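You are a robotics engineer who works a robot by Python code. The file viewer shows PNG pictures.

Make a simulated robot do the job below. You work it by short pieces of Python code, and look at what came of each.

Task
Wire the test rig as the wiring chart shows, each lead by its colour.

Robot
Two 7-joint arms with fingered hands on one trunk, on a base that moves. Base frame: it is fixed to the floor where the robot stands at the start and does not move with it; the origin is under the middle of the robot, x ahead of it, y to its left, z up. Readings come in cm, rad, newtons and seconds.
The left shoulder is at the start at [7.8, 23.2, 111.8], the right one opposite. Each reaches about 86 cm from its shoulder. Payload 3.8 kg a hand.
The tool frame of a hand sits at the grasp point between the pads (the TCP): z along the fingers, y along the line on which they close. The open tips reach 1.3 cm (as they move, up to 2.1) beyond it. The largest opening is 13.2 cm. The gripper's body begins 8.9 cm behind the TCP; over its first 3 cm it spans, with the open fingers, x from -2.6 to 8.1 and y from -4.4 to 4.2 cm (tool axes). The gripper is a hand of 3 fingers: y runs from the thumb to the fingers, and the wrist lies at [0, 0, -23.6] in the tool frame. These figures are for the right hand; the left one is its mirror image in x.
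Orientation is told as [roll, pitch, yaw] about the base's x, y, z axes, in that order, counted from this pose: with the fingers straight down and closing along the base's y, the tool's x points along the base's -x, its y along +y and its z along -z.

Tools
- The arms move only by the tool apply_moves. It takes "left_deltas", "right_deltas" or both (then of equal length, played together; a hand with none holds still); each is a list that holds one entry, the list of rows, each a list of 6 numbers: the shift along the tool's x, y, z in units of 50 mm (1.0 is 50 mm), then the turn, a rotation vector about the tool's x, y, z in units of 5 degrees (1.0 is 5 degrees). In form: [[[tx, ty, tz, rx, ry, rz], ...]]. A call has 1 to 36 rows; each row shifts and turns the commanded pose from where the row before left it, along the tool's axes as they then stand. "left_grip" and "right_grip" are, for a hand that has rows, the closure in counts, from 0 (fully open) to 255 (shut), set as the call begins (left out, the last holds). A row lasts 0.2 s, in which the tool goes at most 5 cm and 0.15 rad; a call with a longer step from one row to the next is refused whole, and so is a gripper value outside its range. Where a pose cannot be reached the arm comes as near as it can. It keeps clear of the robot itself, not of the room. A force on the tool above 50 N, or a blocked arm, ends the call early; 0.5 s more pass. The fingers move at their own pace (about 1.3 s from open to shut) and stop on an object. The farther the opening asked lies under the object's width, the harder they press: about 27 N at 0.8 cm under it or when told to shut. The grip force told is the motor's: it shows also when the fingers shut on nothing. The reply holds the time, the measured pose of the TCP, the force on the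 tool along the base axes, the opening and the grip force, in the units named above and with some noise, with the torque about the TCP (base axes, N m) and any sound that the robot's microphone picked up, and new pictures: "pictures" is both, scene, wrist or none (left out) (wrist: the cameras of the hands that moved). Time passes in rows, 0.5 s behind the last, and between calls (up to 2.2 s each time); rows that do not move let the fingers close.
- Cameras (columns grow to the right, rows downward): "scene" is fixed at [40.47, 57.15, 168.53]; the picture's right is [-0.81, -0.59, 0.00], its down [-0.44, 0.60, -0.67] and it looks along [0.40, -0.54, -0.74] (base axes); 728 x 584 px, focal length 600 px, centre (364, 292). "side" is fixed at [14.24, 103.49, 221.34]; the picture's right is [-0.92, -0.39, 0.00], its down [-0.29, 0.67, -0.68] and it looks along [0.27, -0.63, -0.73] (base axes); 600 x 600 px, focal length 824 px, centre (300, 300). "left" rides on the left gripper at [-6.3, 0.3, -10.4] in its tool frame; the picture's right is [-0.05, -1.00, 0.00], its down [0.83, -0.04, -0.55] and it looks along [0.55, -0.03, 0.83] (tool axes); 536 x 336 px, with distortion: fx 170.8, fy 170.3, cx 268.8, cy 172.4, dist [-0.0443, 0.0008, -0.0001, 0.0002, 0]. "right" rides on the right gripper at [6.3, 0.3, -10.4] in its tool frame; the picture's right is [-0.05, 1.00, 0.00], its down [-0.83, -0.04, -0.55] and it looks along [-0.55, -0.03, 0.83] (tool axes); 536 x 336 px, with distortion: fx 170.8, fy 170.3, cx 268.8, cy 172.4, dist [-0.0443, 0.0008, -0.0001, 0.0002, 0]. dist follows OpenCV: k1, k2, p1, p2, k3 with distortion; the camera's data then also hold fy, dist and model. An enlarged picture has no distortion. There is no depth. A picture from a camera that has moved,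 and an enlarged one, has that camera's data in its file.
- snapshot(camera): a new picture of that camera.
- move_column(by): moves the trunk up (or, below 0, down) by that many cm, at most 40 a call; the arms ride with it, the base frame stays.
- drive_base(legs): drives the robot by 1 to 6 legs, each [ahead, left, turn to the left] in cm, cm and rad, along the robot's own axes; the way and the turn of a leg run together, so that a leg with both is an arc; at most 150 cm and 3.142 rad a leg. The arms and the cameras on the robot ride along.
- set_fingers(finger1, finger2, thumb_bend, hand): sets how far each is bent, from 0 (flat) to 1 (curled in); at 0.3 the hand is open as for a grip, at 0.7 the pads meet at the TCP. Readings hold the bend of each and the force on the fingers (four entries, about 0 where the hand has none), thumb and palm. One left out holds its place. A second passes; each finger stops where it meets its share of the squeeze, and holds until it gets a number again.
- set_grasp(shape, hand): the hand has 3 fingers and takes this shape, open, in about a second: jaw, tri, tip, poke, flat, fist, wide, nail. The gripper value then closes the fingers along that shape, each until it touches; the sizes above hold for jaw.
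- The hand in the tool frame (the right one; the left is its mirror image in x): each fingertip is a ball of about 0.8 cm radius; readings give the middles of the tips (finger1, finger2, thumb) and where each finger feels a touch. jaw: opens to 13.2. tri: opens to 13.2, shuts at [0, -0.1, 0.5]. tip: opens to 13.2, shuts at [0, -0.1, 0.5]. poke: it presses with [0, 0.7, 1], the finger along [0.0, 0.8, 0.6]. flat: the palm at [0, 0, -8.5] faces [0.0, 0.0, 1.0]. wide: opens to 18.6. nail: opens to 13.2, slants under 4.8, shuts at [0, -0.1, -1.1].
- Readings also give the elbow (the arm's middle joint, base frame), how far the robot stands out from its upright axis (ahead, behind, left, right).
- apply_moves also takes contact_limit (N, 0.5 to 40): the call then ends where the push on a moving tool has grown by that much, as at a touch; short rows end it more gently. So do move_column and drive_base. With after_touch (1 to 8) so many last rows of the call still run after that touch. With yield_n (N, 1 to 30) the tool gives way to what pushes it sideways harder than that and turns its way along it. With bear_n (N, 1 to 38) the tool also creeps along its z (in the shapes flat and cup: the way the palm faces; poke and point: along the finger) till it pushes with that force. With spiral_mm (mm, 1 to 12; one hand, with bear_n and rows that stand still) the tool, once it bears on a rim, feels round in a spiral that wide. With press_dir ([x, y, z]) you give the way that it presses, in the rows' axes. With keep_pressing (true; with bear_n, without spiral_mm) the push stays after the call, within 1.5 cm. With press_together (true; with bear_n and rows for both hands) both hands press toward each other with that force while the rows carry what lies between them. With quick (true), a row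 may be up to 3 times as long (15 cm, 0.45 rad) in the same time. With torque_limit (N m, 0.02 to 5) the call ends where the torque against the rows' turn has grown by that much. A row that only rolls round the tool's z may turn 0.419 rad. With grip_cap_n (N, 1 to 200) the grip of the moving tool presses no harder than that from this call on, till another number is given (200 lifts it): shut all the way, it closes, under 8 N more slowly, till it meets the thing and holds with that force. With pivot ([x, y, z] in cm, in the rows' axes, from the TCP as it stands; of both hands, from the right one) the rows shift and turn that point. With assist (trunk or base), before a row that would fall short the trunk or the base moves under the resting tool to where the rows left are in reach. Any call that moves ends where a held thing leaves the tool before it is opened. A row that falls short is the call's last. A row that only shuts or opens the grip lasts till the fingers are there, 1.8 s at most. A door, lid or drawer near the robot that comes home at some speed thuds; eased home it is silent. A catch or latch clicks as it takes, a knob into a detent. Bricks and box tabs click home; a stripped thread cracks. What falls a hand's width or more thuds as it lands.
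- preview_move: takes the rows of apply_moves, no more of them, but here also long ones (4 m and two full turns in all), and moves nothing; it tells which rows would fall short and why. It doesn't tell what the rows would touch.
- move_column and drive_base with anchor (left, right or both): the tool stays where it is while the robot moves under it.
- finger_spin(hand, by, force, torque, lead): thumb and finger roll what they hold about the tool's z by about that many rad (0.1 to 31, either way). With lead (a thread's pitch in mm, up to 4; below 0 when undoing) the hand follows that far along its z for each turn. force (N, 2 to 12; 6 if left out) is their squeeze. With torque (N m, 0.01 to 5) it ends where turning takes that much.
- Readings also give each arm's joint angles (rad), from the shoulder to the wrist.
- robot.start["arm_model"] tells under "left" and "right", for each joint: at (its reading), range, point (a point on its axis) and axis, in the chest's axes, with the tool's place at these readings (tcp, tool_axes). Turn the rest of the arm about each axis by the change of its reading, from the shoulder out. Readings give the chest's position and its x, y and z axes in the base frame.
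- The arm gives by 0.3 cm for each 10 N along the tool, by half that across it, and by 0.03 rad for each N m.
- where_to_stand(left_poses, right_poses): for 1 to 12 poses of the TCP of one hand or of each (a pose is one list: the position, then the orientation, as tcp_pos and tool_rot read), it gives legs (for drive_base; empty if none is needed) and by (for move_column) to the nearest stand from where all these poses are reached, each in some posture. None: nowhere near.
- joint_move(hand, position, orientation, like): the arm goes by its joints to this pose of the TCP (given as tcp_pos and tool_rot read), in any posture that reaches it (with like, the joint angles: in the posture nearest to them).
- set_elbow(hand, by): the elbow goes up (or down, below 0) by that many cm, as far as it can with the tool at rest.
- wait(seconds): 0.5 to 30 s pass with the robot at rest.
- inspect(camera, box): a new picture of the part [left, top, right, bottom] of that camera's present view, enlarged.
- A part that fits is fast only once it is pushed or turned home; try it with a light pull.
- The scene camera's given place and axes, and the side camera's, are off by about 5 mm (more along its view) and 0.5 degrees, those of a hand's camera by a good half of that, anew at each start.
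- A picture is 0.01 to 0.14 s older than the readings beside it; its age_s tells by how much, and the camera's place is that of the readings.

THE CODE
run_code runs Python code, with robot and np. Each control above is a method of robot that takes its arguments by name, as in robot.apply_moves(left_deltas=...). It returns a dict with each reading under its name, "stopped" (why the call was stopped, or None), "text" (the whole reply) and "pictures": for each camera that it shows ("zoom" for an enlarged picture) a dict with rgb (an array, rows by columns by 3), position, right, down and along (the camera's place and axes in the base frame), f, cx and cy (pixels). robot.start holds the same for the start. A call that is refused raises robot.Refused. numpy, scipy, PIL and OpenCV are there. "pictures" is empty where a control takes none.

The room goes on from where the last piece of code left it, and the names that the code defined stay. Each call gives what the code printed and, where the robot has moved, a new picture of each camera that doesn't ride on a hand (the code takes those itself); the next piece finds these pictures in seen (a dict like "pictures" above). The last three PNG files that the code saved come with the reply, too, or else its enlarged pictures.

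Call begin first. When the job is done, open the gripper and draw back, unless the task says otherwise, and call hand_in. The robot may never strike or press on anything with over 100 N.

Request:
begin()

```text
The code runs in /workdir/runs/start0.
t: 0.0
left_tcp_pos: [41.01, 15.72, 118.47]
left_tool_rot: [-0.001, -0.001, 0.001]
left_wrist_force: [0.2, -0.1, 0.8]
left_torque: [0.04, 0.0, -0.01]
left_finger_gap: 13.17
left_grasp_force: 0.0
left_shape: jaw
left_bend: [0.3, 0.3, 0.3]
left_finger forces: [0.0, 0.0, 0.0, 0.0, 0.0, 0.0]
left_fingertips: [[-1.16, 7.36, 0.55], [1.15, 7.38, 0.51], [0.0, -7.49, 0.42]]
left_joint angles: [2.41, 1.169, -1.126, 1.693, -0.974, 2.011, -0.318]
left_elbow: [30.29, 39.93, 127.77]
right_tcp_pos: [51.59, -32.21, 110.85]
right_tool_rot: [0.001, -0.002, 0.0]
right_wrist_force: [0.2, 0.5, 0.6]
right_torque: [0.02, -0.02, -0.01]
right_finger_gap: 13.17
right_grasp_force: 0.1
right_shape: jaw
right_bend: [0.3, 0.3, 0.3]
right_finger forces: [0.0, 0.0, 0.0, 0.0, 0.0, 0.1]
right_fingertips: [[1.22, 7.44, 0.57], [-1.2, 7.38, 0.5], [-0.03, -7.54, 0.41]]
right_joint angles: [2.37, 0.009, 1.522, 1.468, 1.337, 2.011, 0.511]
right_elbow: [35.86, -10.33, 121.37]
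trunk travel left (down, up): [-40.0, 8.2]
robot x, y, heading: [0.06, -0.02, 0.002]
stands out: [56.5, 28.0, 46.9, 40.8]
chest position: [3.23, -0.11, 110.09]
chest axes: [[0.9148, 0.0, -0.4039], [0.0, 1.0, 0.0], [0.4039, 0.0, 0.9148]]
at 0 s; pictures: scene, side
```

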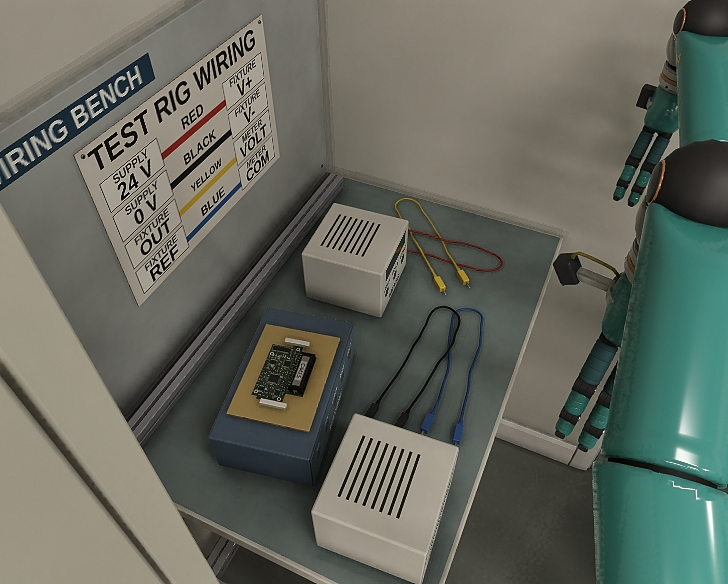

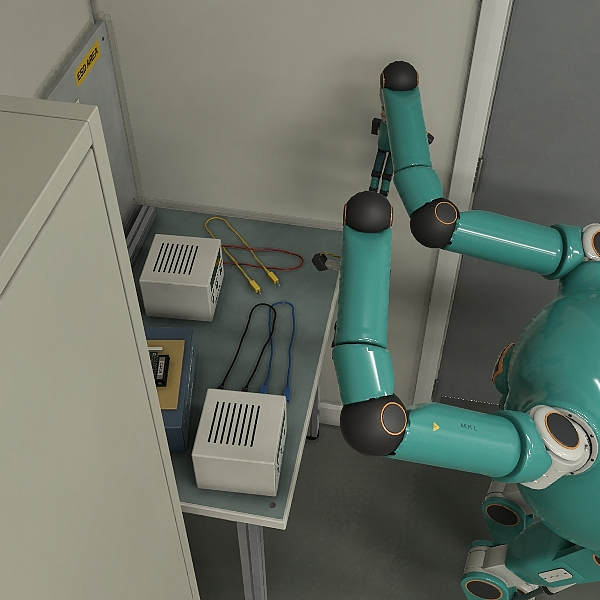

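```python
from PIL import Image
import cv2, json
def save(p,name,scale=1):
    im=Image.fromarray(p['rgb'])
    if scale!=1: im=im.resize((int(im.width*scale),int(im.height*scale)),Image.LANCZOS)
    im.save(name)
print(robot.start.keys())
print(json.dumps(robot.start['arm_model'],default=str)[:3000])
r=robot.inspect(camera='scene',box=[60,0,300,320]); save(r['pictures']['zoom'],'chart.png')
r=robot.snapshot(camera='left'); save(r['pictures']['left'],'l.png',2); print({k:v for k,v in r['pictures']['left'].items() if k!='rgb'})
r=robot.snapshot(camera='right'); save(r['pictures']['right'],'r.png',2)
print(r['text'])
```

```text
dict_keys(['stopped', 'text', 't', 'left_tcp_pos', 'left_tool_rot', 'left_wrist_force', 'left_torque', 'left_finger_gap', 'left_grasp_force', 'left_shape', 'left_bend', 'left_finger forces', 'left_fingertips', 'left_joint angles', 'left_elbow', 'right_tcp_pos', 'right_tool_rot', 'right_wrist_force', 'right_torque', 'right_finger_gap', 'right_grasp_force', 'right_shape', 'right_bend', 'right_finger forces', 'right_fingertips', 'right_joint angles', 'right_elbow', 'trunk travel left (down, up)', 'robot x, y, heading', 'stands out', 'chest position', 'chest axes', 'pictures', 'arm_model'])
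{"left": {"at": [2.41013, 1.17007, -1.12644, 1.69384, -0.97424, 2.00992, -0.31765], "range": [[-1.15192, 2.96706], [-0.40143, 2.56563], [-2.56563, 2.56563], [0.03491, 2.51327], [-2.86234, 2.86234], [-2.00713, 2.00713], [-3.00197, 3.00197]], "point": [[2.0, 17.39, 0.0], [3.36, 23.24, 3.4], [7.53, 28.93, 10.02], [17.67, 39.87, 27.21], [19.81, 33.13, 34.24], [21.58, 15.74, 44.45], [23.8, 15.73, 39.42]], "axis": [[0.0, -0.9553, -0.2955], [-0.7441, -0.1974, 0.6382], [-0.4307, -0.5885, -0.6843], [0.8914, -0.1588, -0.4245], [-0.0873, 0.859, -0.5045], [0.8688, 0.3134, 0.3834], [-0.4041, 0.0012, 0.9147]], "slides": [false, false, false, false, false, false, false], "tcp": [31.13, 15.71, 22.83], "tool_axes": [[-0.9147, -0.0011, -0.4041], [-0.0006, 1.0, -0.0015], [0.4041, -0.0012, -0.9147]]}, "right": {"at": [2.37033, 0.00942, 1.5221, 1.46695, 1.33727, 2.00992, 0.51121], "range": [[-1.15192, 2.96706], [-0.40143, 2.56563], [-2.56563, 2.56563], [0.03491, 2.51327], [-2.86234, 2.86234], [-2.00713, 2.00713], [-3.00197, 3.00197]], "point": [[2.0, -17.39, 0.0], [3.42, -23.26, 3.35], [9.88, -18.65, 8.88], [25.44, -10.38, 23.29], [29.57, -16.24, 30.22], [34.28, -32.22, 41.71], [36.51, -32.22, 36.68]], "axis": [[0.0, -0.9553, 0.2955], [0.7171, -0.206, -0.6659], [0.6678, 0.4767, 0.5717], [0.726, -0.2473, -0.6417], [0.2328, -0.7896, 0.5677], [0.7975, 0.4891, 0.3532], [0.4047, 0.0003, -0.9144]], "slides": [false, false, false, false, false, false, false], "tcp": [43.85, -32.21, 20.1], "tool_axes": [[-0.9144, 0.0001, -0.4047], [-0.0001, 1.0, 0.0003], [0.4047, 0.0003, -0.9144]]}}
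{'position': array([ 47.31,  16.08, 128.83]), 'right': array([ 5.290e-02, -9.986e-01, -4.000e-04]), 'down': array([-0.8309, -0.0442,  0.5547]), 'along': array([-0.5539, -0.029 , -0.832 ]), 'f': 170.8, 'cx': 268.8, 'cy': 172.4, 'fy': 170.3, 'dist': array([-0.0443,  0.0008, -0.0001,  0.0002,  0.    ]), 'model': 'radial', 'age_s': 0.112}
taken
at 0 s; pictures: chart.png, l.png, r.png
```

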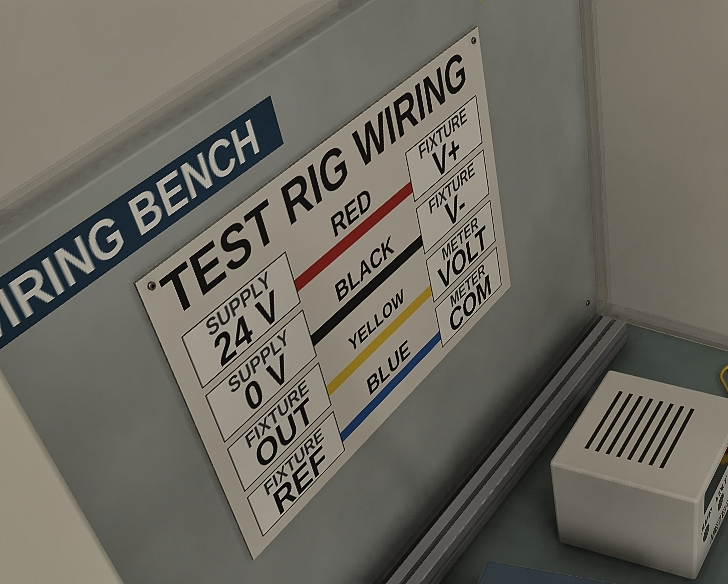

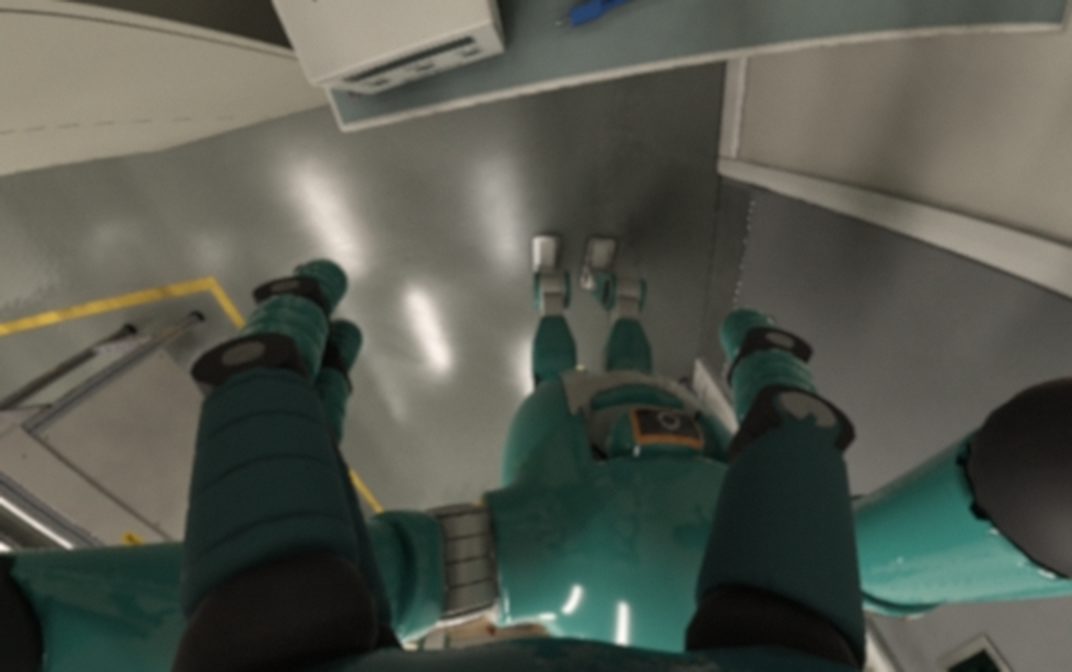

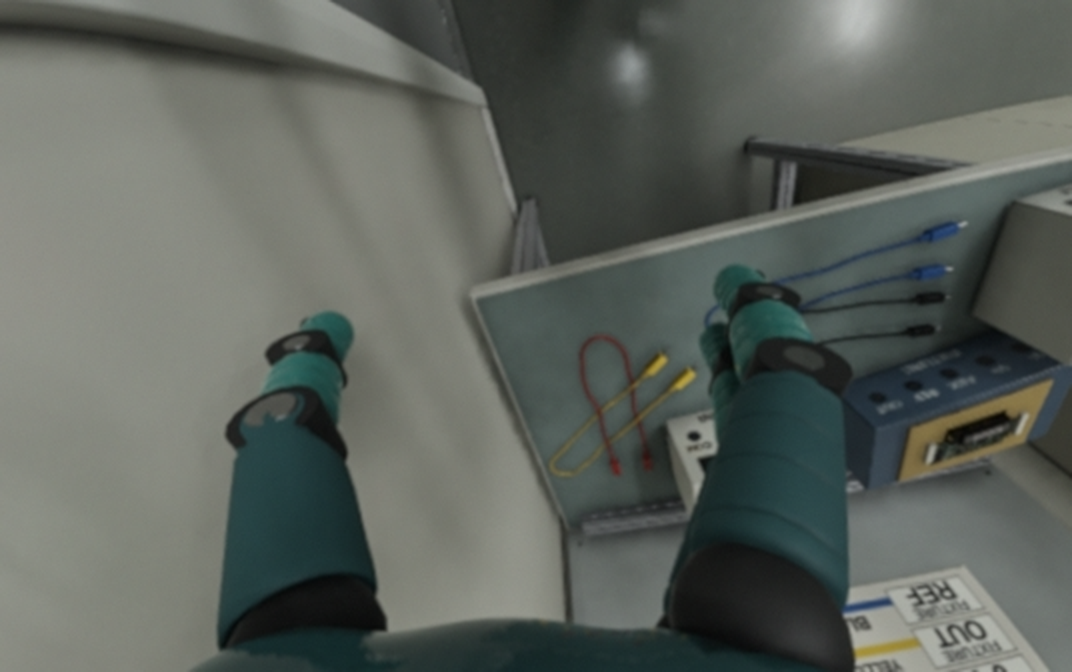

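```python
r=robot.inspect(camera='scene',box=[380,180,520,300]); save(r['pictures']['zoom'],'a.png'); Z1=r['pictures']['zoom']
print({k:v for k,v in Z1.items() if k!='rgb'}, Z1['rgb'].shape)
r=robot.inspect(camera='scene',box=[340,300,500,460]); save(r['pictures']['zoom'],'b.png'); Z2=r['pictures']['zoom']
r=robot.inspect(camera='right',box=[400,90,536,260]); save(r['pictures']['zoom'],'c.png'); Z3=r['pictures']['zoom']
print({k:v for k,v in Z3.items() if k!='rgb'}, Z3['rgb'].shape)
print({k:v for k,v in robot.start['pictures']['scene'].items() if k!='rgb'})
```

```text
{'position': array([ 40.47,  57.15, 168.53]), 'right': array([-0.8062, -0.5917,  0.    ]), 'down': array([-0.4368,  0.5952, -0.6745]), 'along': array([ 0.3991, -0.5438, -0.7383]), 'f': 2919.3, 'cx': -54.5, 'cy': 545.1, 'age_s': 0.096} (584, 728, 3)
{'position': array([ 45.13, -31.88, 121.21]), 'right': array([5.110e-02, 9.986e-01, 3.000e-04]), 'down': array([ 0.8303, -0.0426,  0.5557]), 'along': array([ 0.555 , -0.0281, -0.8314]), 'f': 280.9, 'cx': -71.0, 'cy': 160.3, 'age_s': 0.086} (332, 536, 3)
{'position': array([ 40.47,  57.15, 168.53]), 'right': array([-0.8062, -0.5917,  0.    ]), 'down': array([-0.4368,  0.5952, -0.6745]), 'along': array([ 0.3991, -0.5438, -0.7383]), 'f': 599.9, 'cx': 364.0, 'cy': 292.0, 'age_s': 0.096}
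at 0 s; pictures: a.png, b.png, c.png
```

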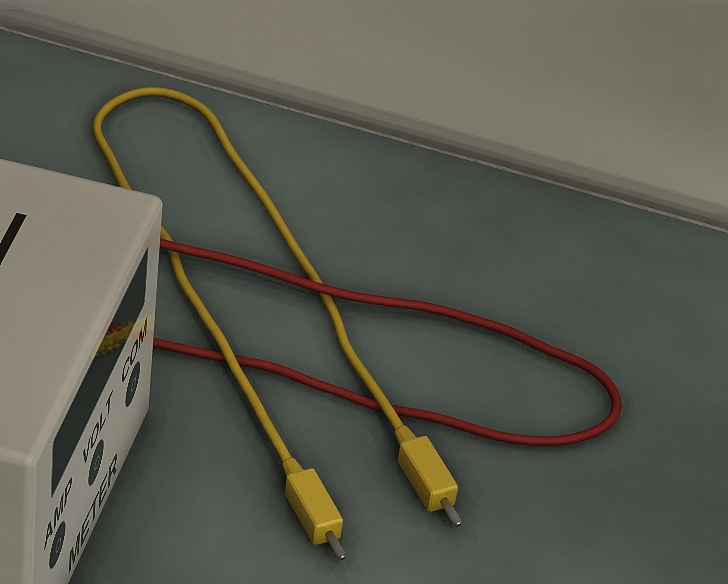

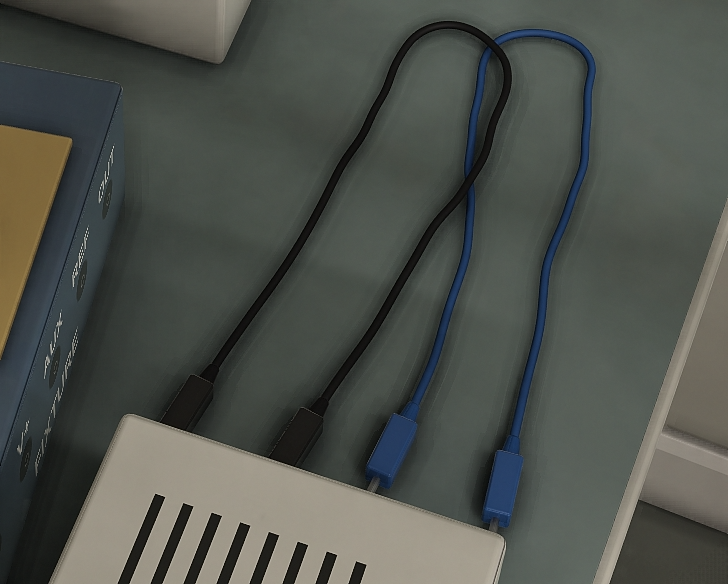

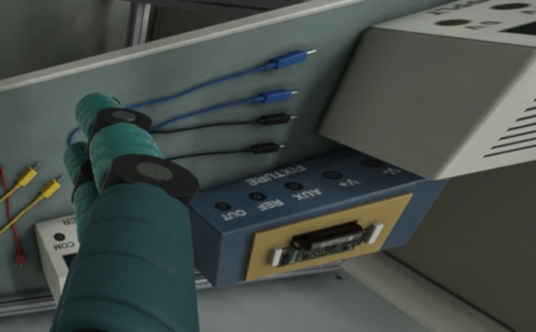

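```python
def ray(p,u,v):
    if 'dist' in p and p.get('dist') is not None:
        K=np.array([[p['f'],0,p['cx']],[0,p.get('fy',p['f']),p['cy']],[0,0,1.]])
        xy=cv2.undistortPointsIter(np.array([[[u,v]]],float),K,np.array(p['dist'],float),None,None,(3,50,1e-9))[0,0]
    else:
        xy=[(u-p['cx'])/p['f'],(v-p['cy'])/p.get('fy',p['f'])]
    d=np.array(p['right'])*xy[0]+np.array(p['down'])*xy[1]+np.array(p['along'])
    return np.array(p['position'],float), d/np.linalg.norm(d)
def proj(p,X):
    X=np.atleast_2d(np.array(X,float))-p['position']
    x=X@p['right'];y=X@p['down'];z=X@p['along']
    x=x/z;y=y/z
    if 'dist' in p and p.get('dist') is not None:
        k=p['dist'];r2=x*x+y*y;s=1+k[0]*r2+k[1]*r2*r2+k[4]*r2**3
        x,y=x*s+2*k[2]*x*y+k[3]*(r2+2*x*x), y*s+k[2]*(r2+2*y*y)+2*k[3]*x*y
    return np.squeeze(np.stack([x*p['f']+p['cx'],y*p.get('fy',p['f'])+p['cy']],1))
def tri(obs):
    A=np.zeros((3,3));b=np.zeros(3);R=[]
    for p,u,v in obs:
        o,d=ray(p,u,v);M=np.eye(3)-np.outer(d,d);A+=M;b+=M@o;R.append((o,M))
    X=np.linalg.solve(A,b)
    return X,[round(float(np.linalg.norm(M@(X-o))),2) for o,M in R]
def onz(p,u,v,z):
    o,d=ray(p,u,v);return o+d*(z-o[2])/d[2]
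def onplane(p,u,v,P,n):
    o,d=ray(p,u,v);return o+d*((np.array(P)-o)@n)/(d@n)
np.set_printoptions(precision=2,suppress=True,linewidth=150)
r=robot.inspect(camera='side',box=[190,200,330,330]); save(r['pictures']['zoom'],'a.png'); Z4=r['pictures']['zoom']
r=robot.inspect(camera='side',box=[180,330,340,540]); save(r['pictures']['zoom'],'b.png'); Z5=r['pictures']['zoom']
r=robot.inspect(camera='right',box=[230,130,400,270]); save(r['pictures']['zoom'],'c.png',1.5); Z6=r['pictures']['zoom']
```

```text
at 0 s; pictures: a.png, b.png, c.png
```

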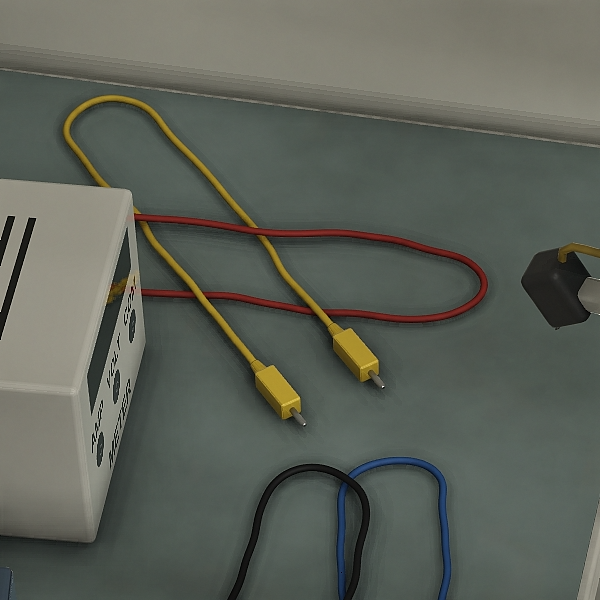

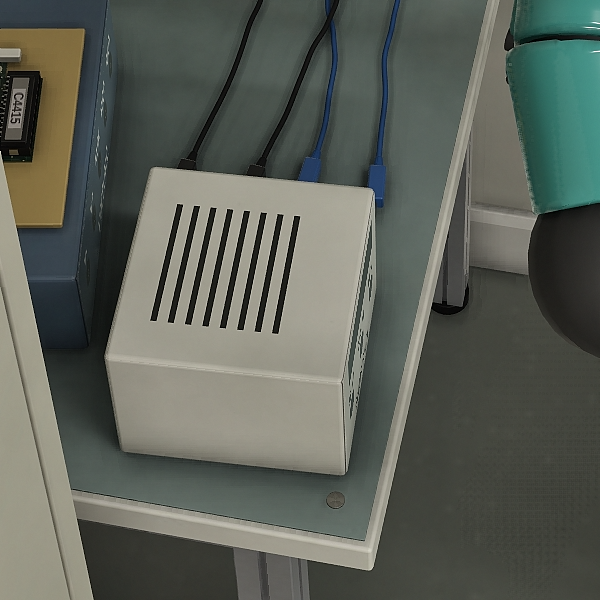

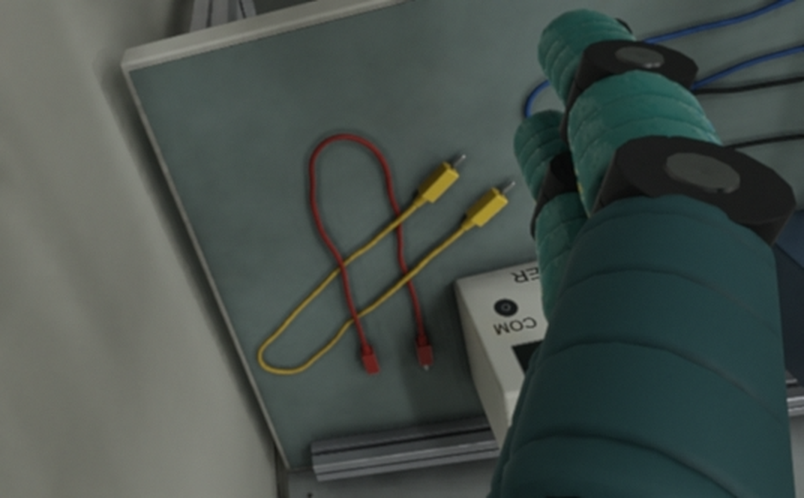

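```python
print('y1 tip',tri([(Z1,343,556),(Z4,304,424),(Z6,512/1.5,183/1.5)]))
print('y2 tip',tri([(Z1,459,523),(Z4,383,386),(Z6,464/1.5,156/1.5)]))
print('COM',tri([(Z1,133,384),(Z4,132,326),(Z6,506/1.5,307/1.5)]))
print('VOLT',tri([(Z1,96,462),(Z4,116,386)]))
print('AMP',tri([(Z1,57,545),(Z4,100,449)]))
print('OUT',tri([(Z2,107,200),(Z3,223,207)]))
print('REF',tri([(Z2,82,279),(Z3,257,196)]))
print('AUX',tri([(Z2,55,366),(Z3,293,186)]))
print('V+',tri([(Z2,26,460),(Z3,333,175)]))
S=robot.start['pictures']['scene'];D=robot.start['pictures']['side']
print('supply top corner', tri([(Z2,505,535),(Z5,374,190)]), tri([(Z2,127,414),(Z5,153,168)]))
print('meter corner', tri([(Z1,161,199),(Z4,131,191)]))
print('table corner', tri([(S,565,234),(Z6,125/1.5,65/1.5)]))
```

```text
y1 tip (array([ 73.02, -12.06,  85.52]), [0.55, 0.54, 0.12])
y2 tip (array([ 70.27, -16.17,  85.59]), [0.53, 0.51, 0.11])
COM (array([ 82.83, -11.91,  89.17]), [0.58, 0.58, 0.12])
VOLT (array([126.72, -80.6 ,   1.05]), [0.08, 0.08])
AMP (array([ 96.85, -29.24,  56.  ]), [0.22, 0.22])
OUT (array([77.02, 11.43, 89.49]), [0.12, 0.12])
REF (array([75.24, 15.47, 89.42]), [0.0, 0.0])
AUX (array([73.52, 19.58, 89.39]), [0.04, 0.04])
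V+ (array([71.71, 23.8 , 89.44]), [0.04, 0.04])
supply top corner (array([53.88, 17.26, 92.87]), [0.3, 0.3]) (array([69.37, 20.28, 90.64]), [0.17, 0.17])
meter corner (array([ 78.26,  -5.43, 105.65]), [0.49, 0.49])
table corner (array([ 61.22, -39.9 ,  86.81]), [0.04, 0.04])
at 0 s; pictures: none, as the robot has not moved
```

```python
def topview(p,z,xr=(40,115),yr=(-50,55),s=10):
    xs=np.arange(xr[1],xr[0],-1/s);ys=np.arange(yr[1],yr[0],-1/s)
    Y,X=np.meshgrid(ys,xs)
    P=np.stack([X.ravel(),Y.ravel(),np.full(X.size,z)],1)
    uv=proj(p,P).astype(np.float32)
    dep=((P-p['position'])@p['along'])
    uv[dep<=0]=-10
    im=cv2.remap(p['rgb'],uv[:,0].reshape(X.shape),uv[:,1].reshape(X.shape),cv2.INTER_CUBIC)
    im=np.ascontiguousarray(im)
    st=10 if s<=15 else (5 if s<40 else 1)
    for x in range(int(np.ceil(xr[0]/st)*st),int(xr[1]),st):
        v=int((xr[1]-x)*s);ov=im.copy();cv2.line(ov,(0,v),(im.shape[1],v),(255,255,255),1);im=cv2.addWeighted(ov,.25,im,.75,0);cv2.putText(im,str(x),(2,v-2),0,.45,(255,255,0),1)
    for y in range(int(np.ceil(yr[0]/st)*st),int(yr[1]),st):
        u=int((yr[1]-y)*s);ov=im.copy();cv2.line(ov,(u,0),(u,im.shape[0]),(255,255,255),1);im=cv2.addWeighted(ov,.25,im,.75,0);cv2.putText(im,str(y),(u+2,12),0,.45,(255,255,0),1)
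    return im
Image.fromarray(topview(S,85,xr=(30,115),yr=(-55,60))).save('a.png')
R0=robot.snapshot(camera='right')['pictures']['right']
Image.fromarray(topview(R0,85,xr=(30,115),yr=(-55,60))).save('b.png')
Image.fromarray(topview(D,85,xr=(-40,115),yr=(-90,90),s=6)).save('c.png')
```

```text
at 0 s; pictures: a.png, b.png, c.png
```

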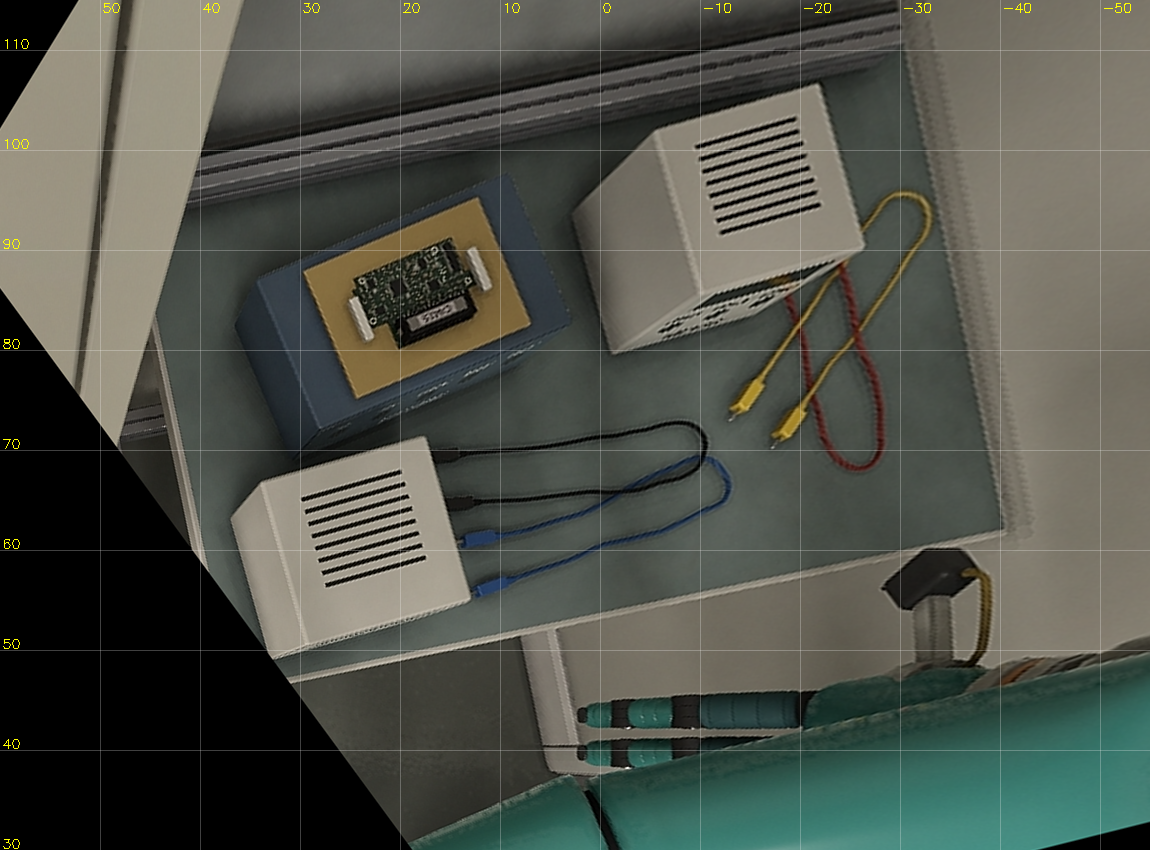

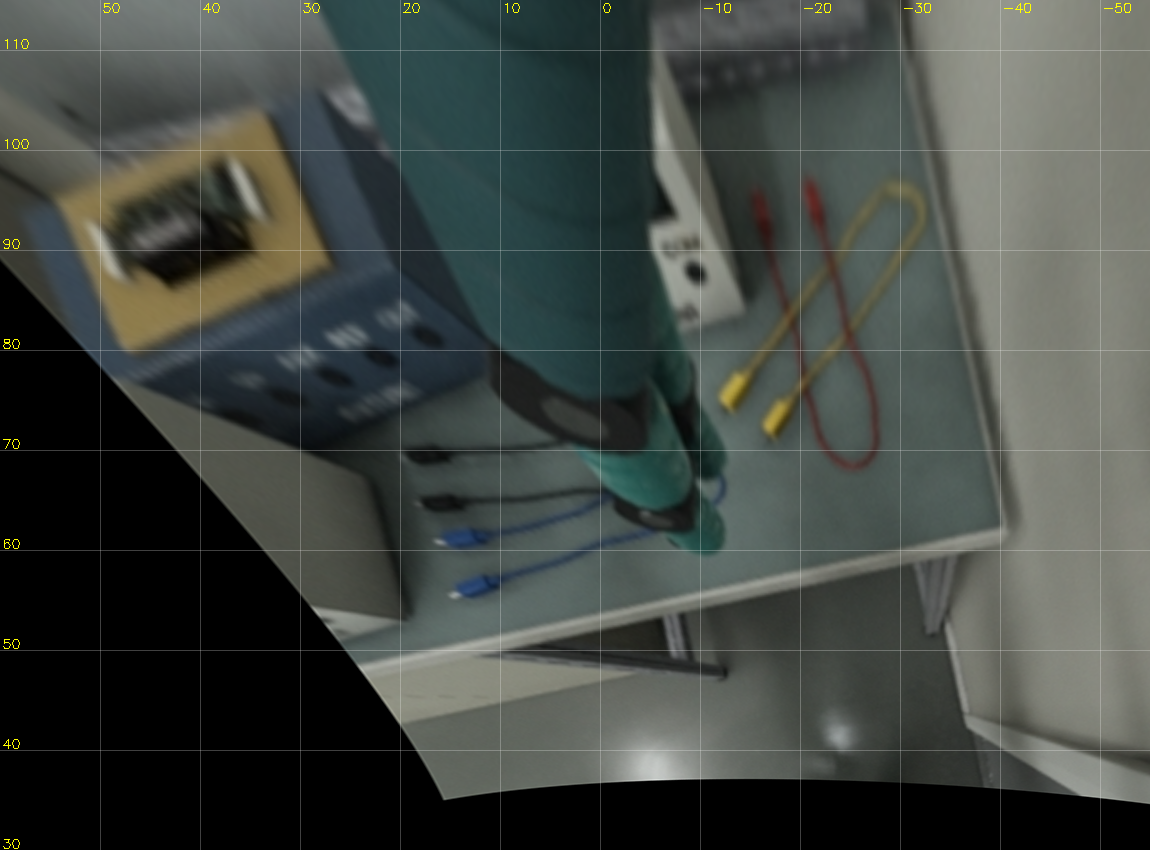

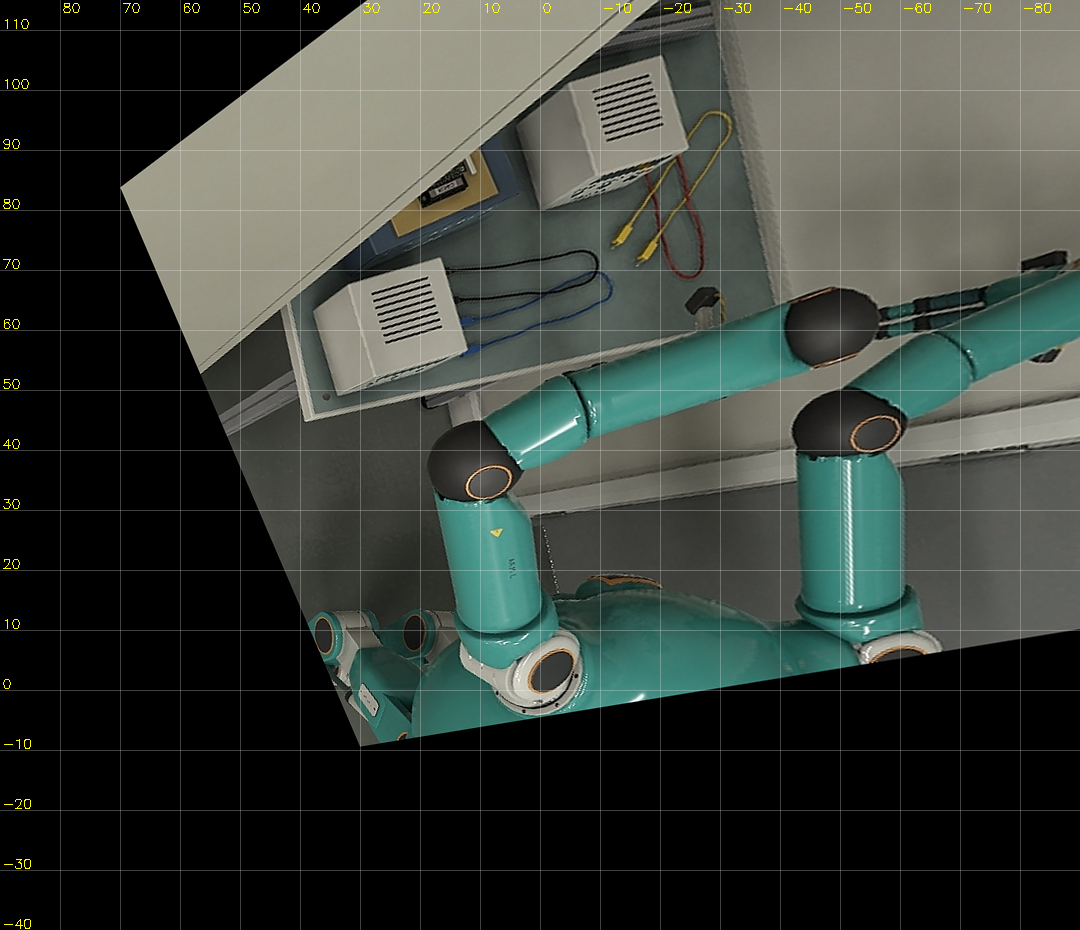

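```python
from scipy.spatial.transform import Rotation as Rot
R0m=np.diag([-1.,1,-1])
def rpy2R(rpy): return Rot.from_euler('xyz',rpy).as_matrix()@R0m
def R2rpy(R): return Rot.from_matrix(R@R0m).as_euler('xyz')
ST=dict(robot.start)
def upd(r):
    for k,v in r.items():
        if k not in('pictures',): ST[k]=v
    return r
def pose(h): return np.array(ST[h+'_tcp_pos'],float), rpy2R(ST[h+'_tool_rot'])
def rows_between(p0,R0,p1,R1,step=3.0,astep=0.12,n=None):
    w=Rot.from_matrix(R0.T@R1).as_rotvec()
    if n is None: n=int(max(1,np.ceil(np.linalg.norm(p1-p0)/step),np.ceil(np.linalg.norm(w)/astep)))
    rows=[];R=R0.copy();dp=(p1-p0)/n;dR=Rot.from_rotvec(w/n).as_matrix()
    for i in range(n):
        rows.append([float(x) for x in list(R.T@dp/5)+list(np.degrees(w/n)/5)]);R=R@dR
    return rows
def path_rows(h,wps,step=3.0,astep=0.12):
    p,R=pose(h);rows=[]
    for p1,R1 in wps:
        p1=p if p1 is None else np.array(p1,float); R1=R if R1 is None else R1
        rows+=rows_between(p,R,p1,R1,step,astep);p,R=p1,R1
    return rows
def brief(h):
    return f"{h} p={np.array(ST[h+'_tcp_pos'])} rpy={np.round(ST[h+'_tool_rot'],3).tolist()} F={ST[h+'_wrist_force']} T={ST[h+'_torque']} gap={ST[h+'_finger_gap']} gf={ST[h+'_grasp_force']} elbow={ST[h+'_elbow']} q={np.round(ST[h+'_joint angles'],2).tolist()}"
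def preview(h,wps):
    r=robot.preview_move(**{h+'_deltas':[path_rows(h,wps,step=5,astep=.2)[:36]]});return r['text']
def go(h,wps,step=3.0,astep=0.12,grip=None,quiet=False,**kw):
    rows=path_rows(h,wps,step,astep)
    r=None
    for i in range(0,len(rows),36):
        a={h+'_deltas':[rows[i:i+36]]}
        if grip is not None:a[h+'_grip']=int(grip)
        r=upd(robot.apply_moves(**a,**kw))
        if r['stopped']: print('STOPPED',r['stopped']);break
    if not quiet: print(brief(h))
    ex=extra(r)
    if ex: print(ex)
    return r
def extra(r):
    known=[k+':' for k in robot.start.keys()]
    return ' | '.join(l for l in r['text'].split('\n') if not any(l.startswith(k) for k in known))
AM=robot.start['arm_model']
def fk_chest(h,q):
    m=AM[h];T=np.eye(4);pts=[]
    for i in range(7):
        a=np.array(m['axis'][i]);a=a/np.linalg.norm(a);c=np.array(m['point'][i])
        pts.append(T[:3,:3]@c+T[:3,3])
        Ti=np.eye(4);Ti[:3,:3]=Rot.from_rotvec(a*(q[i]-m['at'][i])).as_matrix();Ti[:3,3]=c-Ti[:3,:3]@c
        T=T@Ti
    return np.array(pts),T[:3,:3]@np.array(m['tcp'])+T[:3,3],T[:3,:3]@np.array(m['tool_axes']).T
def chest(): return np.array(ST['chest position'],float),np.array(ST['chest axes'],float).T
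def fk(h,q=None,ch=None):
    if q is None:q=ST[h+'_joint angles']
    c,C=chest() if ch is None else ch
    pts,t,R=fk_chest(h,q);return pts@C.T+c,C@t+c,C@R
for h in('left','right'): print(fk(h))
print(preview('right',[([50,-18,113],None)]))
print(preview('left',[([62,22,115],None)]))
```

```text
(array([[  5.06,  17.28, 109.28],
       [  7.68,  23.13, 111.84],
       [ 14.17,  28.81, 116.22],
       [ 30.4 ,  39.73, 127.85],
       [ 35.2 ,  32.99, 133.41],
       [ 40.94,  15.6 , 142.04],
       [ 40.93,  15.6 , 136.55]]), array([ 40.92,  15.59, 118.41]), array([[-1., -0., -0.],
       [-0.,  1., -0.],
       [ 0., -0., -1.]]))
(array([[  5.06, -17.5 , 109.28],
       [  7.71, -23.37, 111.77],
       [ 15.85, -18.76, 114.22],
       [ 35.91, -10.48, 121.11],
       [ 42.48, -16.35, 125.78],
       [ 51.42, -32.33, 134.38],
       [ 51.43, -32.33, 128.88]]), array([ 51.43, -32.3 , 110.75]), array([[-1.,  0.,  0.],
       [ 0.,  1.,  0.],
       [-0.,  0., -1.]]))
every row is in reach
right fingertips at the last pose, as now bent (base frame): [[48.8, -10.6, 112.4], [51.2, -10.6, 112.4], [50.0, -25.5, 112.5]]
every row is in reach
left fingertips at the last pose, as now bent (base frame): [[63.2, 29.4, 114.4], [60.8, 29.4, 114.4], [62.1, 14.5, 114.5]]
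at 0 s; pictures: scene, side
```

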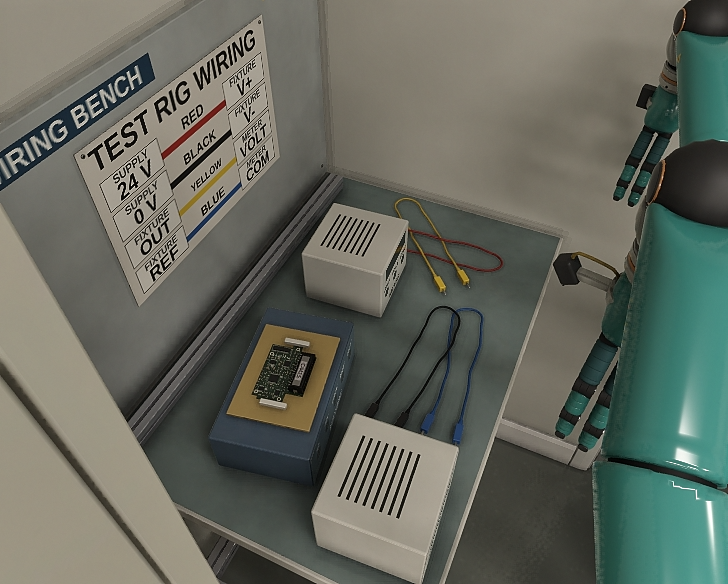

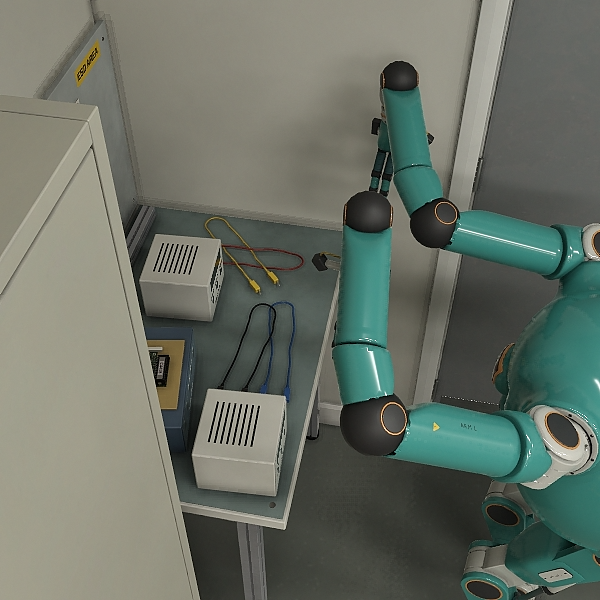

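```python
go('right',[([52,-22,112],rpy2R([0,-0.2,0.1]))])
print(preview('left',[([55,22,115],rpy2R([0,-0.58,0.0])),([67,25,106],rpy2R([0,-0.58,0.0]))]))
go('left',[([55,22,115],rpy2R([0,-0.58,0.0])),([67,25,107],rpy2R([0,-0.58,0.0]))])
L1=robot.snapshot(camera='left')['pictures']['left'];save(L1,'a.png',2)
L1z=robot.inspect(camera='left',box=[168,100,368,240])['pictures']['zoom'];save(L1z,'b.png',2)
```

```text
right p=[ 52.05 -21.79 111.72] rpy=[-0.005, -0.199, 0.098] F=[0.2, -0.3, 0.2] T=[0.02, 0.0, -0.02] gap=13.17 gf=0.1 elbow=[28.67, -1.77, 124.19] q=[2.65, -0.26, 1.78, 1.68, 1.33, 1.79, 0.59]
right joints allow a turn about the tool's z of: [2.443, -3.665]
every row is in reach
left fingertips at the last pose, as now bent (base frame): [[68.4, 32.4, 106.1], [66.3, 32.4, 104.8], [67.3, 17.5, 105.5]]
left p=[ 66.93  24.79 106.95] rpy=[0.001, -0.577, -0.003] F=[1.4, 0.1, 1.0] T=[0.04, 0.03, 0.02] gap=13.17 gf=0.0 elbow=[31.36, 43.31, 121.08] q=[2.1, 1.25, -1.32, 1.54, -1.7, 1.34, -0.77]
left joints allow a turn about the tool's z of: [2.094, -3.665]
at 4 s; pictures: scene, side, a.png, b.png
```

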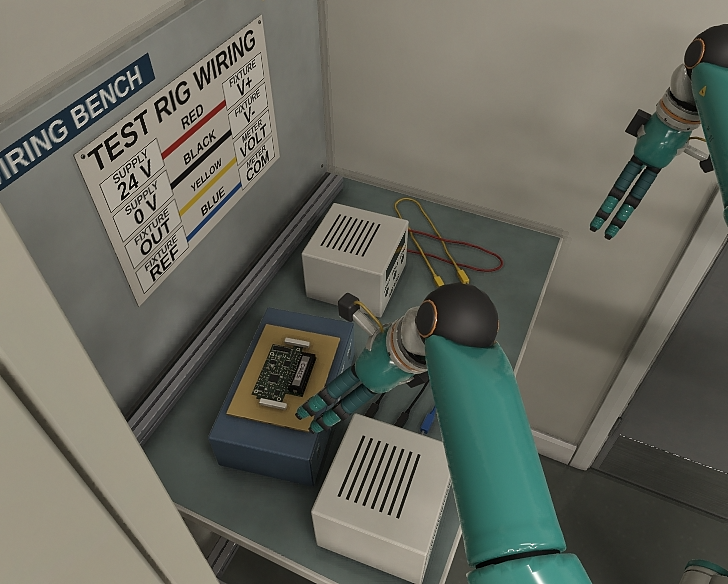

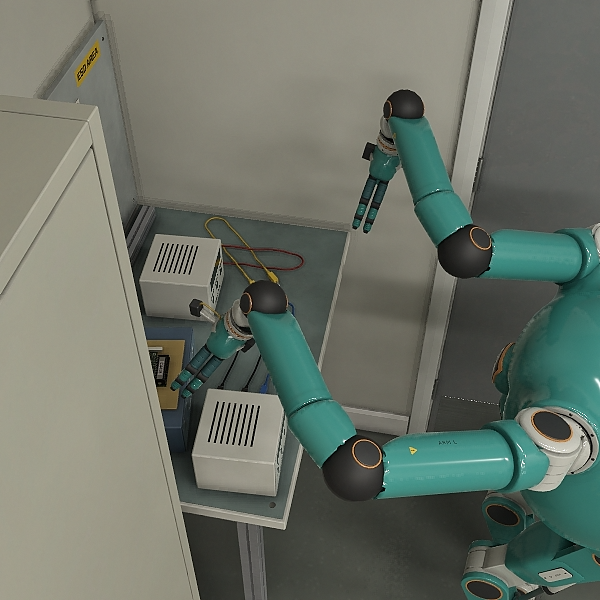

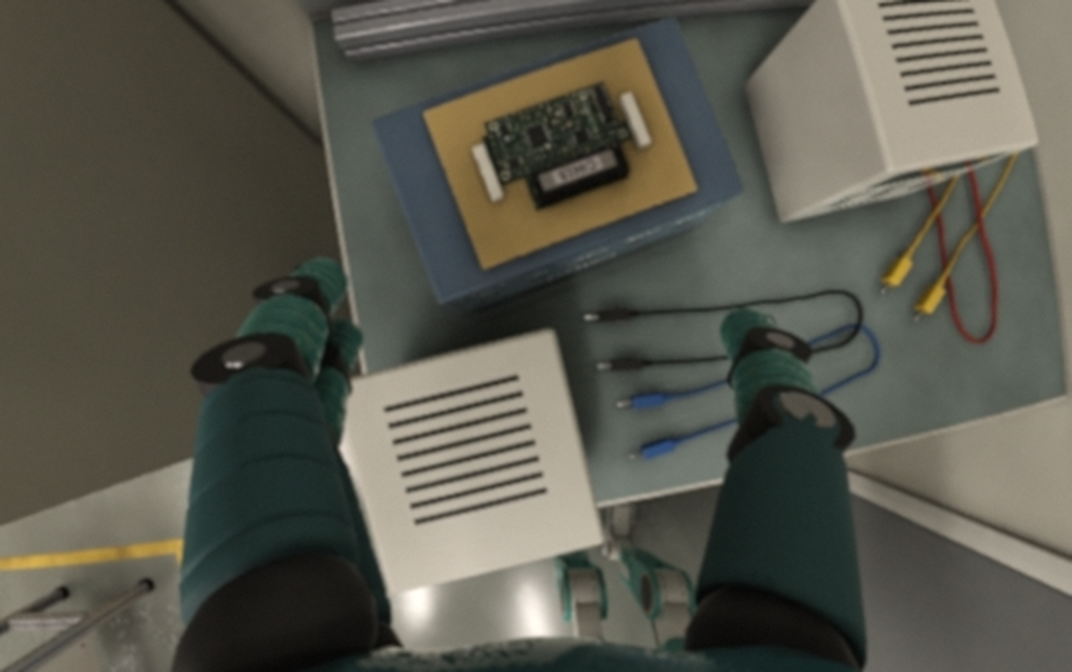

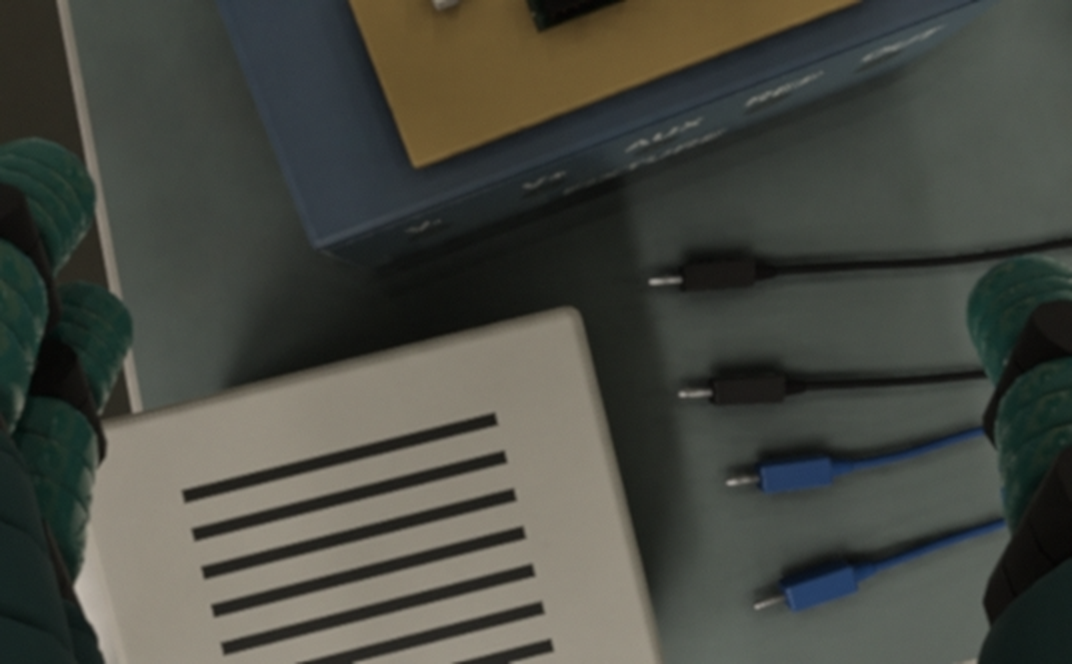

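```python
print('sup BR top',tri([(L1z,575/2,306/2),(Z2,127,414),(Z5,153,168)]))
print('sup FR top',tri([(L1,603/2,542/2),(Z2,505,535),(Z5,374,190)]))
print('sup FL top',tri([(L1,393/2,592/2),(Z5,344,380)]))
print('sup BL top',tri([(S,312,512),(Z5,106,358),(L1,335/2,381/2)]))
print('fix FL top',tri([(L1z,316/2,244/2),(S,309,461)]))
print('fix FR top',tri([(L1,743/2,189/2),(Z2,123,86)]))
print('fix BL top',tri([(L1,374/2,123/2),(S,209,436)]))
print('fix BR top',tri([(L1,673/2,17/2),(S,268,307)]))
print('met FL top',tri([(L1,889/2,171/2),(S,384,274)]))
print('met FR top',tri([(L1,1037/2,147/2),(Z1,161,199)]))
print('met FL bot',tri([(L1,783/2,222/2),(S,382,317)]))
print('blk1 tip',tri([(L1z,650/2,281/2),(Z3,296,143)]))
print('blk2 tip',tri([(L1z,680/2,394/2),(Z3,297,117)]))
print('blu1 tip',tri([(L1z,727/2,482/2),(Z3,298,92)]))
print('blu2 tip',tri([(L1z,755/2,606/2),(Z3,316,50)]))
for a in [(650,281),(684,277),(755,271),(775,270)]: print(onz(L1z,a[0]/2,a[1]/2,85.7))
for a in [(727,482),(760,478),(831,470),(853,467),(762,464),(765,492)]: print(onz(L1z,a[0]/2,a[1]/2,85.7))
```

```text
sup BR top (array([67.33, 23.33, 95.96]), [0.25, 0.53, 0.31])
sup FR top (array([53.  , 19.43, 96.46]), [0.07, 0.45, 0.4])
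sup FL top (array([48.85, 33.76, 96.41]), [0.01, 0.01])
sup BL top (array([63.14, 37.68, 96.46]), [0.58, 0.4, 0.31])
fix FL top (array([68.81, 31.5 , 94.21]), [0.34, 0.34])
fix FR top (array([80.08,  6.91, 90.75]), [0.53, 0.53])
fix BL top (array([81.62, 36.87, 95.01]), [0.09, 0.09])
fix BR top (array([89.4 , 16.12, 96.96]), [0.12, 0.12])
met FL top (array([81.15, -3.46, 93.75]), [0.49, 0.49])
met FR top (array([ 83.79, -15.19,  96.2 ]), [0.28, 0.28])
met FL bot (array([84.13, -8.51, 74.93]), [0.11, 0.11])
blk1 tip (array([68.65, 19.88, 86.16]), [0.4, 0.4])
blk2 tip (array([64.31, 18.13, 85.59]), [0.02, 0.02])
blu1 tip (array([60.61, 15.91, 85.54]), [0.04, 0.04])
blu2 tip (array([55.28, 14.47, 85.57]), [0.02, 0.02])
[69.06 19.66 85.7 ]
[69.3  18.21 85.7 ]
[69.69 15.17 85.7 ]
[69.77 14.31 85.7 ]
[60.6  15.97 85.7 ]
[60.83 14.55 85.7 ]
[61.29 11.49 85.7 ]
[61.45 10.54 85.7 ]
[61.43 14.49 85.7 ]
[60.24 14.31 85.7 ]
at 4 s; pictures: none, as the robot has not moved
```

```python
go('left',[([55,24,115],rpy2R([0,-0.58,0.0])),([38,26,105],rpy2R([0,-0.58,0.0]))])
go('right',[([55,-10,108],rpy2R([0,-0.3,0.3]))])
def hold(h,grip=None,n=1,**kw):
    a={h+'_deltas':[[[0]*6]*n]}
    if grip is not None:a[h+'_grip']=int(grip)
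    r=upd(robot.apply_moves(**a,**kw));return r
ims=[]
def zoom_at(cam,X,half,ref=None):
    if ref is None: ref=robot.snapshot(camera=cam)['pictures'][cam]
    u,v=proj(ref,X);H,W=ref['rgb'].shape[:2]
    hw=half*W/H
    u=min(max(u,hw),W-hw);v=min(max(v,half),H-half)
    return robot.inspect(camera=cam,box=[int(round(u-hw)),int(round(v-half)),int(round(u+hw)),int(round(v+half))])['pictures']['zoom']
rowsim=[];rowsim2=[]
for sh in ['jaw','tri','tip','nail']:
    upd(robot.set_grasp(shape=sh,hand='right'))
    for g in [150,200,215]:
        hold('right',g,n=2)
        print(sh,g,ST['right_finger_gap'],ST['right_fingertips'],ST['right_bend'])
    p,R=pose('right')
    rowsim.append(zoom_at('scene',p-R[:,2]*6,60,S)['rgb'])
    rowsim2.append(robot.snapshot(camera='right')['pictures']['right']['rgb'])
def grid(ims,nc=2):
    rows=[np.hstack(ims[i:i+nc]) for i in range(0,len(ims),nc)];return Image.fromarray(np.vstack(rows))
grid(rowsim).save('a.png');grid(rowsim2).save('b.png')
```

```text
left p=[ 40.13  25.76 106.3 ] rpy=[0.002, -0.584, 0.0] F=[-0.1, -0.3, 0.5] T=[-0.01, 0.01, 0.01] gap=13.17 gf=0.0 elbow=[17.27, 53.18, 119.97] q=[1.67, 1.76, -0.58, 2.51, -1.47, 1.55, -0.31]
left hand out of reach, approached as far as the arm can: row 12 (row 12: joint 4 at its end (1 is at the shoulder); short by 2.5 cm and 0.0 rad) | left joints allow a turn about the tool's z of: [2.618, -3.316]
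right p=[ 54.64  -9.82 108.21] rpy=[-0.004, -0.304, 0.304] F=[0.6, 0.4, -0.9] T=[0.0, 0.03, 0.0] gap=13.17 gf=0.1 elbow=[22.28, 2.62, 125.2] q=[2.87, -0.42, 2.2, 1.67, 1.4, 1.53, 0.68]
right joints allow a turn about the tool's z of: [2.269, -3.665]
jaw 150 5.31 [[1.16, 3.53, 0.49], [-1.14, 3.53, 0.51], [0.07, -3.58, 0.39]] [0.54, 0.54, 0.54]
jaw 200 2.84 [[1.2, 2.12, 0.49], [-1.17, 2.08, 0.56], [-0.05, -2.2, 0.41]] [0.62, 0.62, 0.61]
jaw 215 2.02 [[1.15, 1.78, 0.49], [-1.13, 1.81, 0.49], [-0.04, -1.9, 0.41]] [0.64, 0.64, 0.64]
tri 150 5.4 [[1.11, 3.45, 0.47], [-1.17, 3.43, 0.47], [-0.04, -3.59, 0.44]] [0.54, 0.54, 0.53]
tri 200 3.01 [[1.18, 2.18, 0.51], [-1.21, 2.19, 0.46], [-0.01, -2.28, 0.35]] [0.62, 0.62, 0.61]
tri 215 2.06 [[1.2, 1.82, 0.44], [-1.26, 1.86, 0.48], [-0.03, -1.92, 0.4]] [0.64, 0.64, 0.64]
tip 150 5.29 [[1.21, 3.41, 0.51], [-1.2, 3.42, 0.47], [-0.02, -3.66, 0.44]] [0.54, 0.54, 0.54]
tip 200 2.79 [[1.21, 2.24, 0.46], [-1.22, 2.23, 0.5], [-0.07, -2.27, 0.38]] [0.62, 0.62, 0.61]
tip 215 1.79 [[1.24, 1.43, 0.44], [-1.17, 1.39, 0.45], [0.09, -1.45, 0.28]] [0.67, 0.67, 0.65]
nail 150 5.45 [[1.15, 3.45, -0.61], [-1.18, 3.51, -0.53], [-0.03, -3.66, -0.66]] [0.56, 0.56, 0.42]
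nail 200 2.93 [[1.19, 2.32, -1.08], [-1.3, 2.29, -1.04], [-0.06, -2.25, -1.21]] [0.66, 0.66, 0.51]
nail 215 1.94 [[1.21, 1.74, -1.09], [-1.18, 1.8, -1.09], [-0.04, -1.94, -1.24]] [0.7, 0.7, 0.53]
at 31 s; pictures: scene, side, a.png, b.png
```

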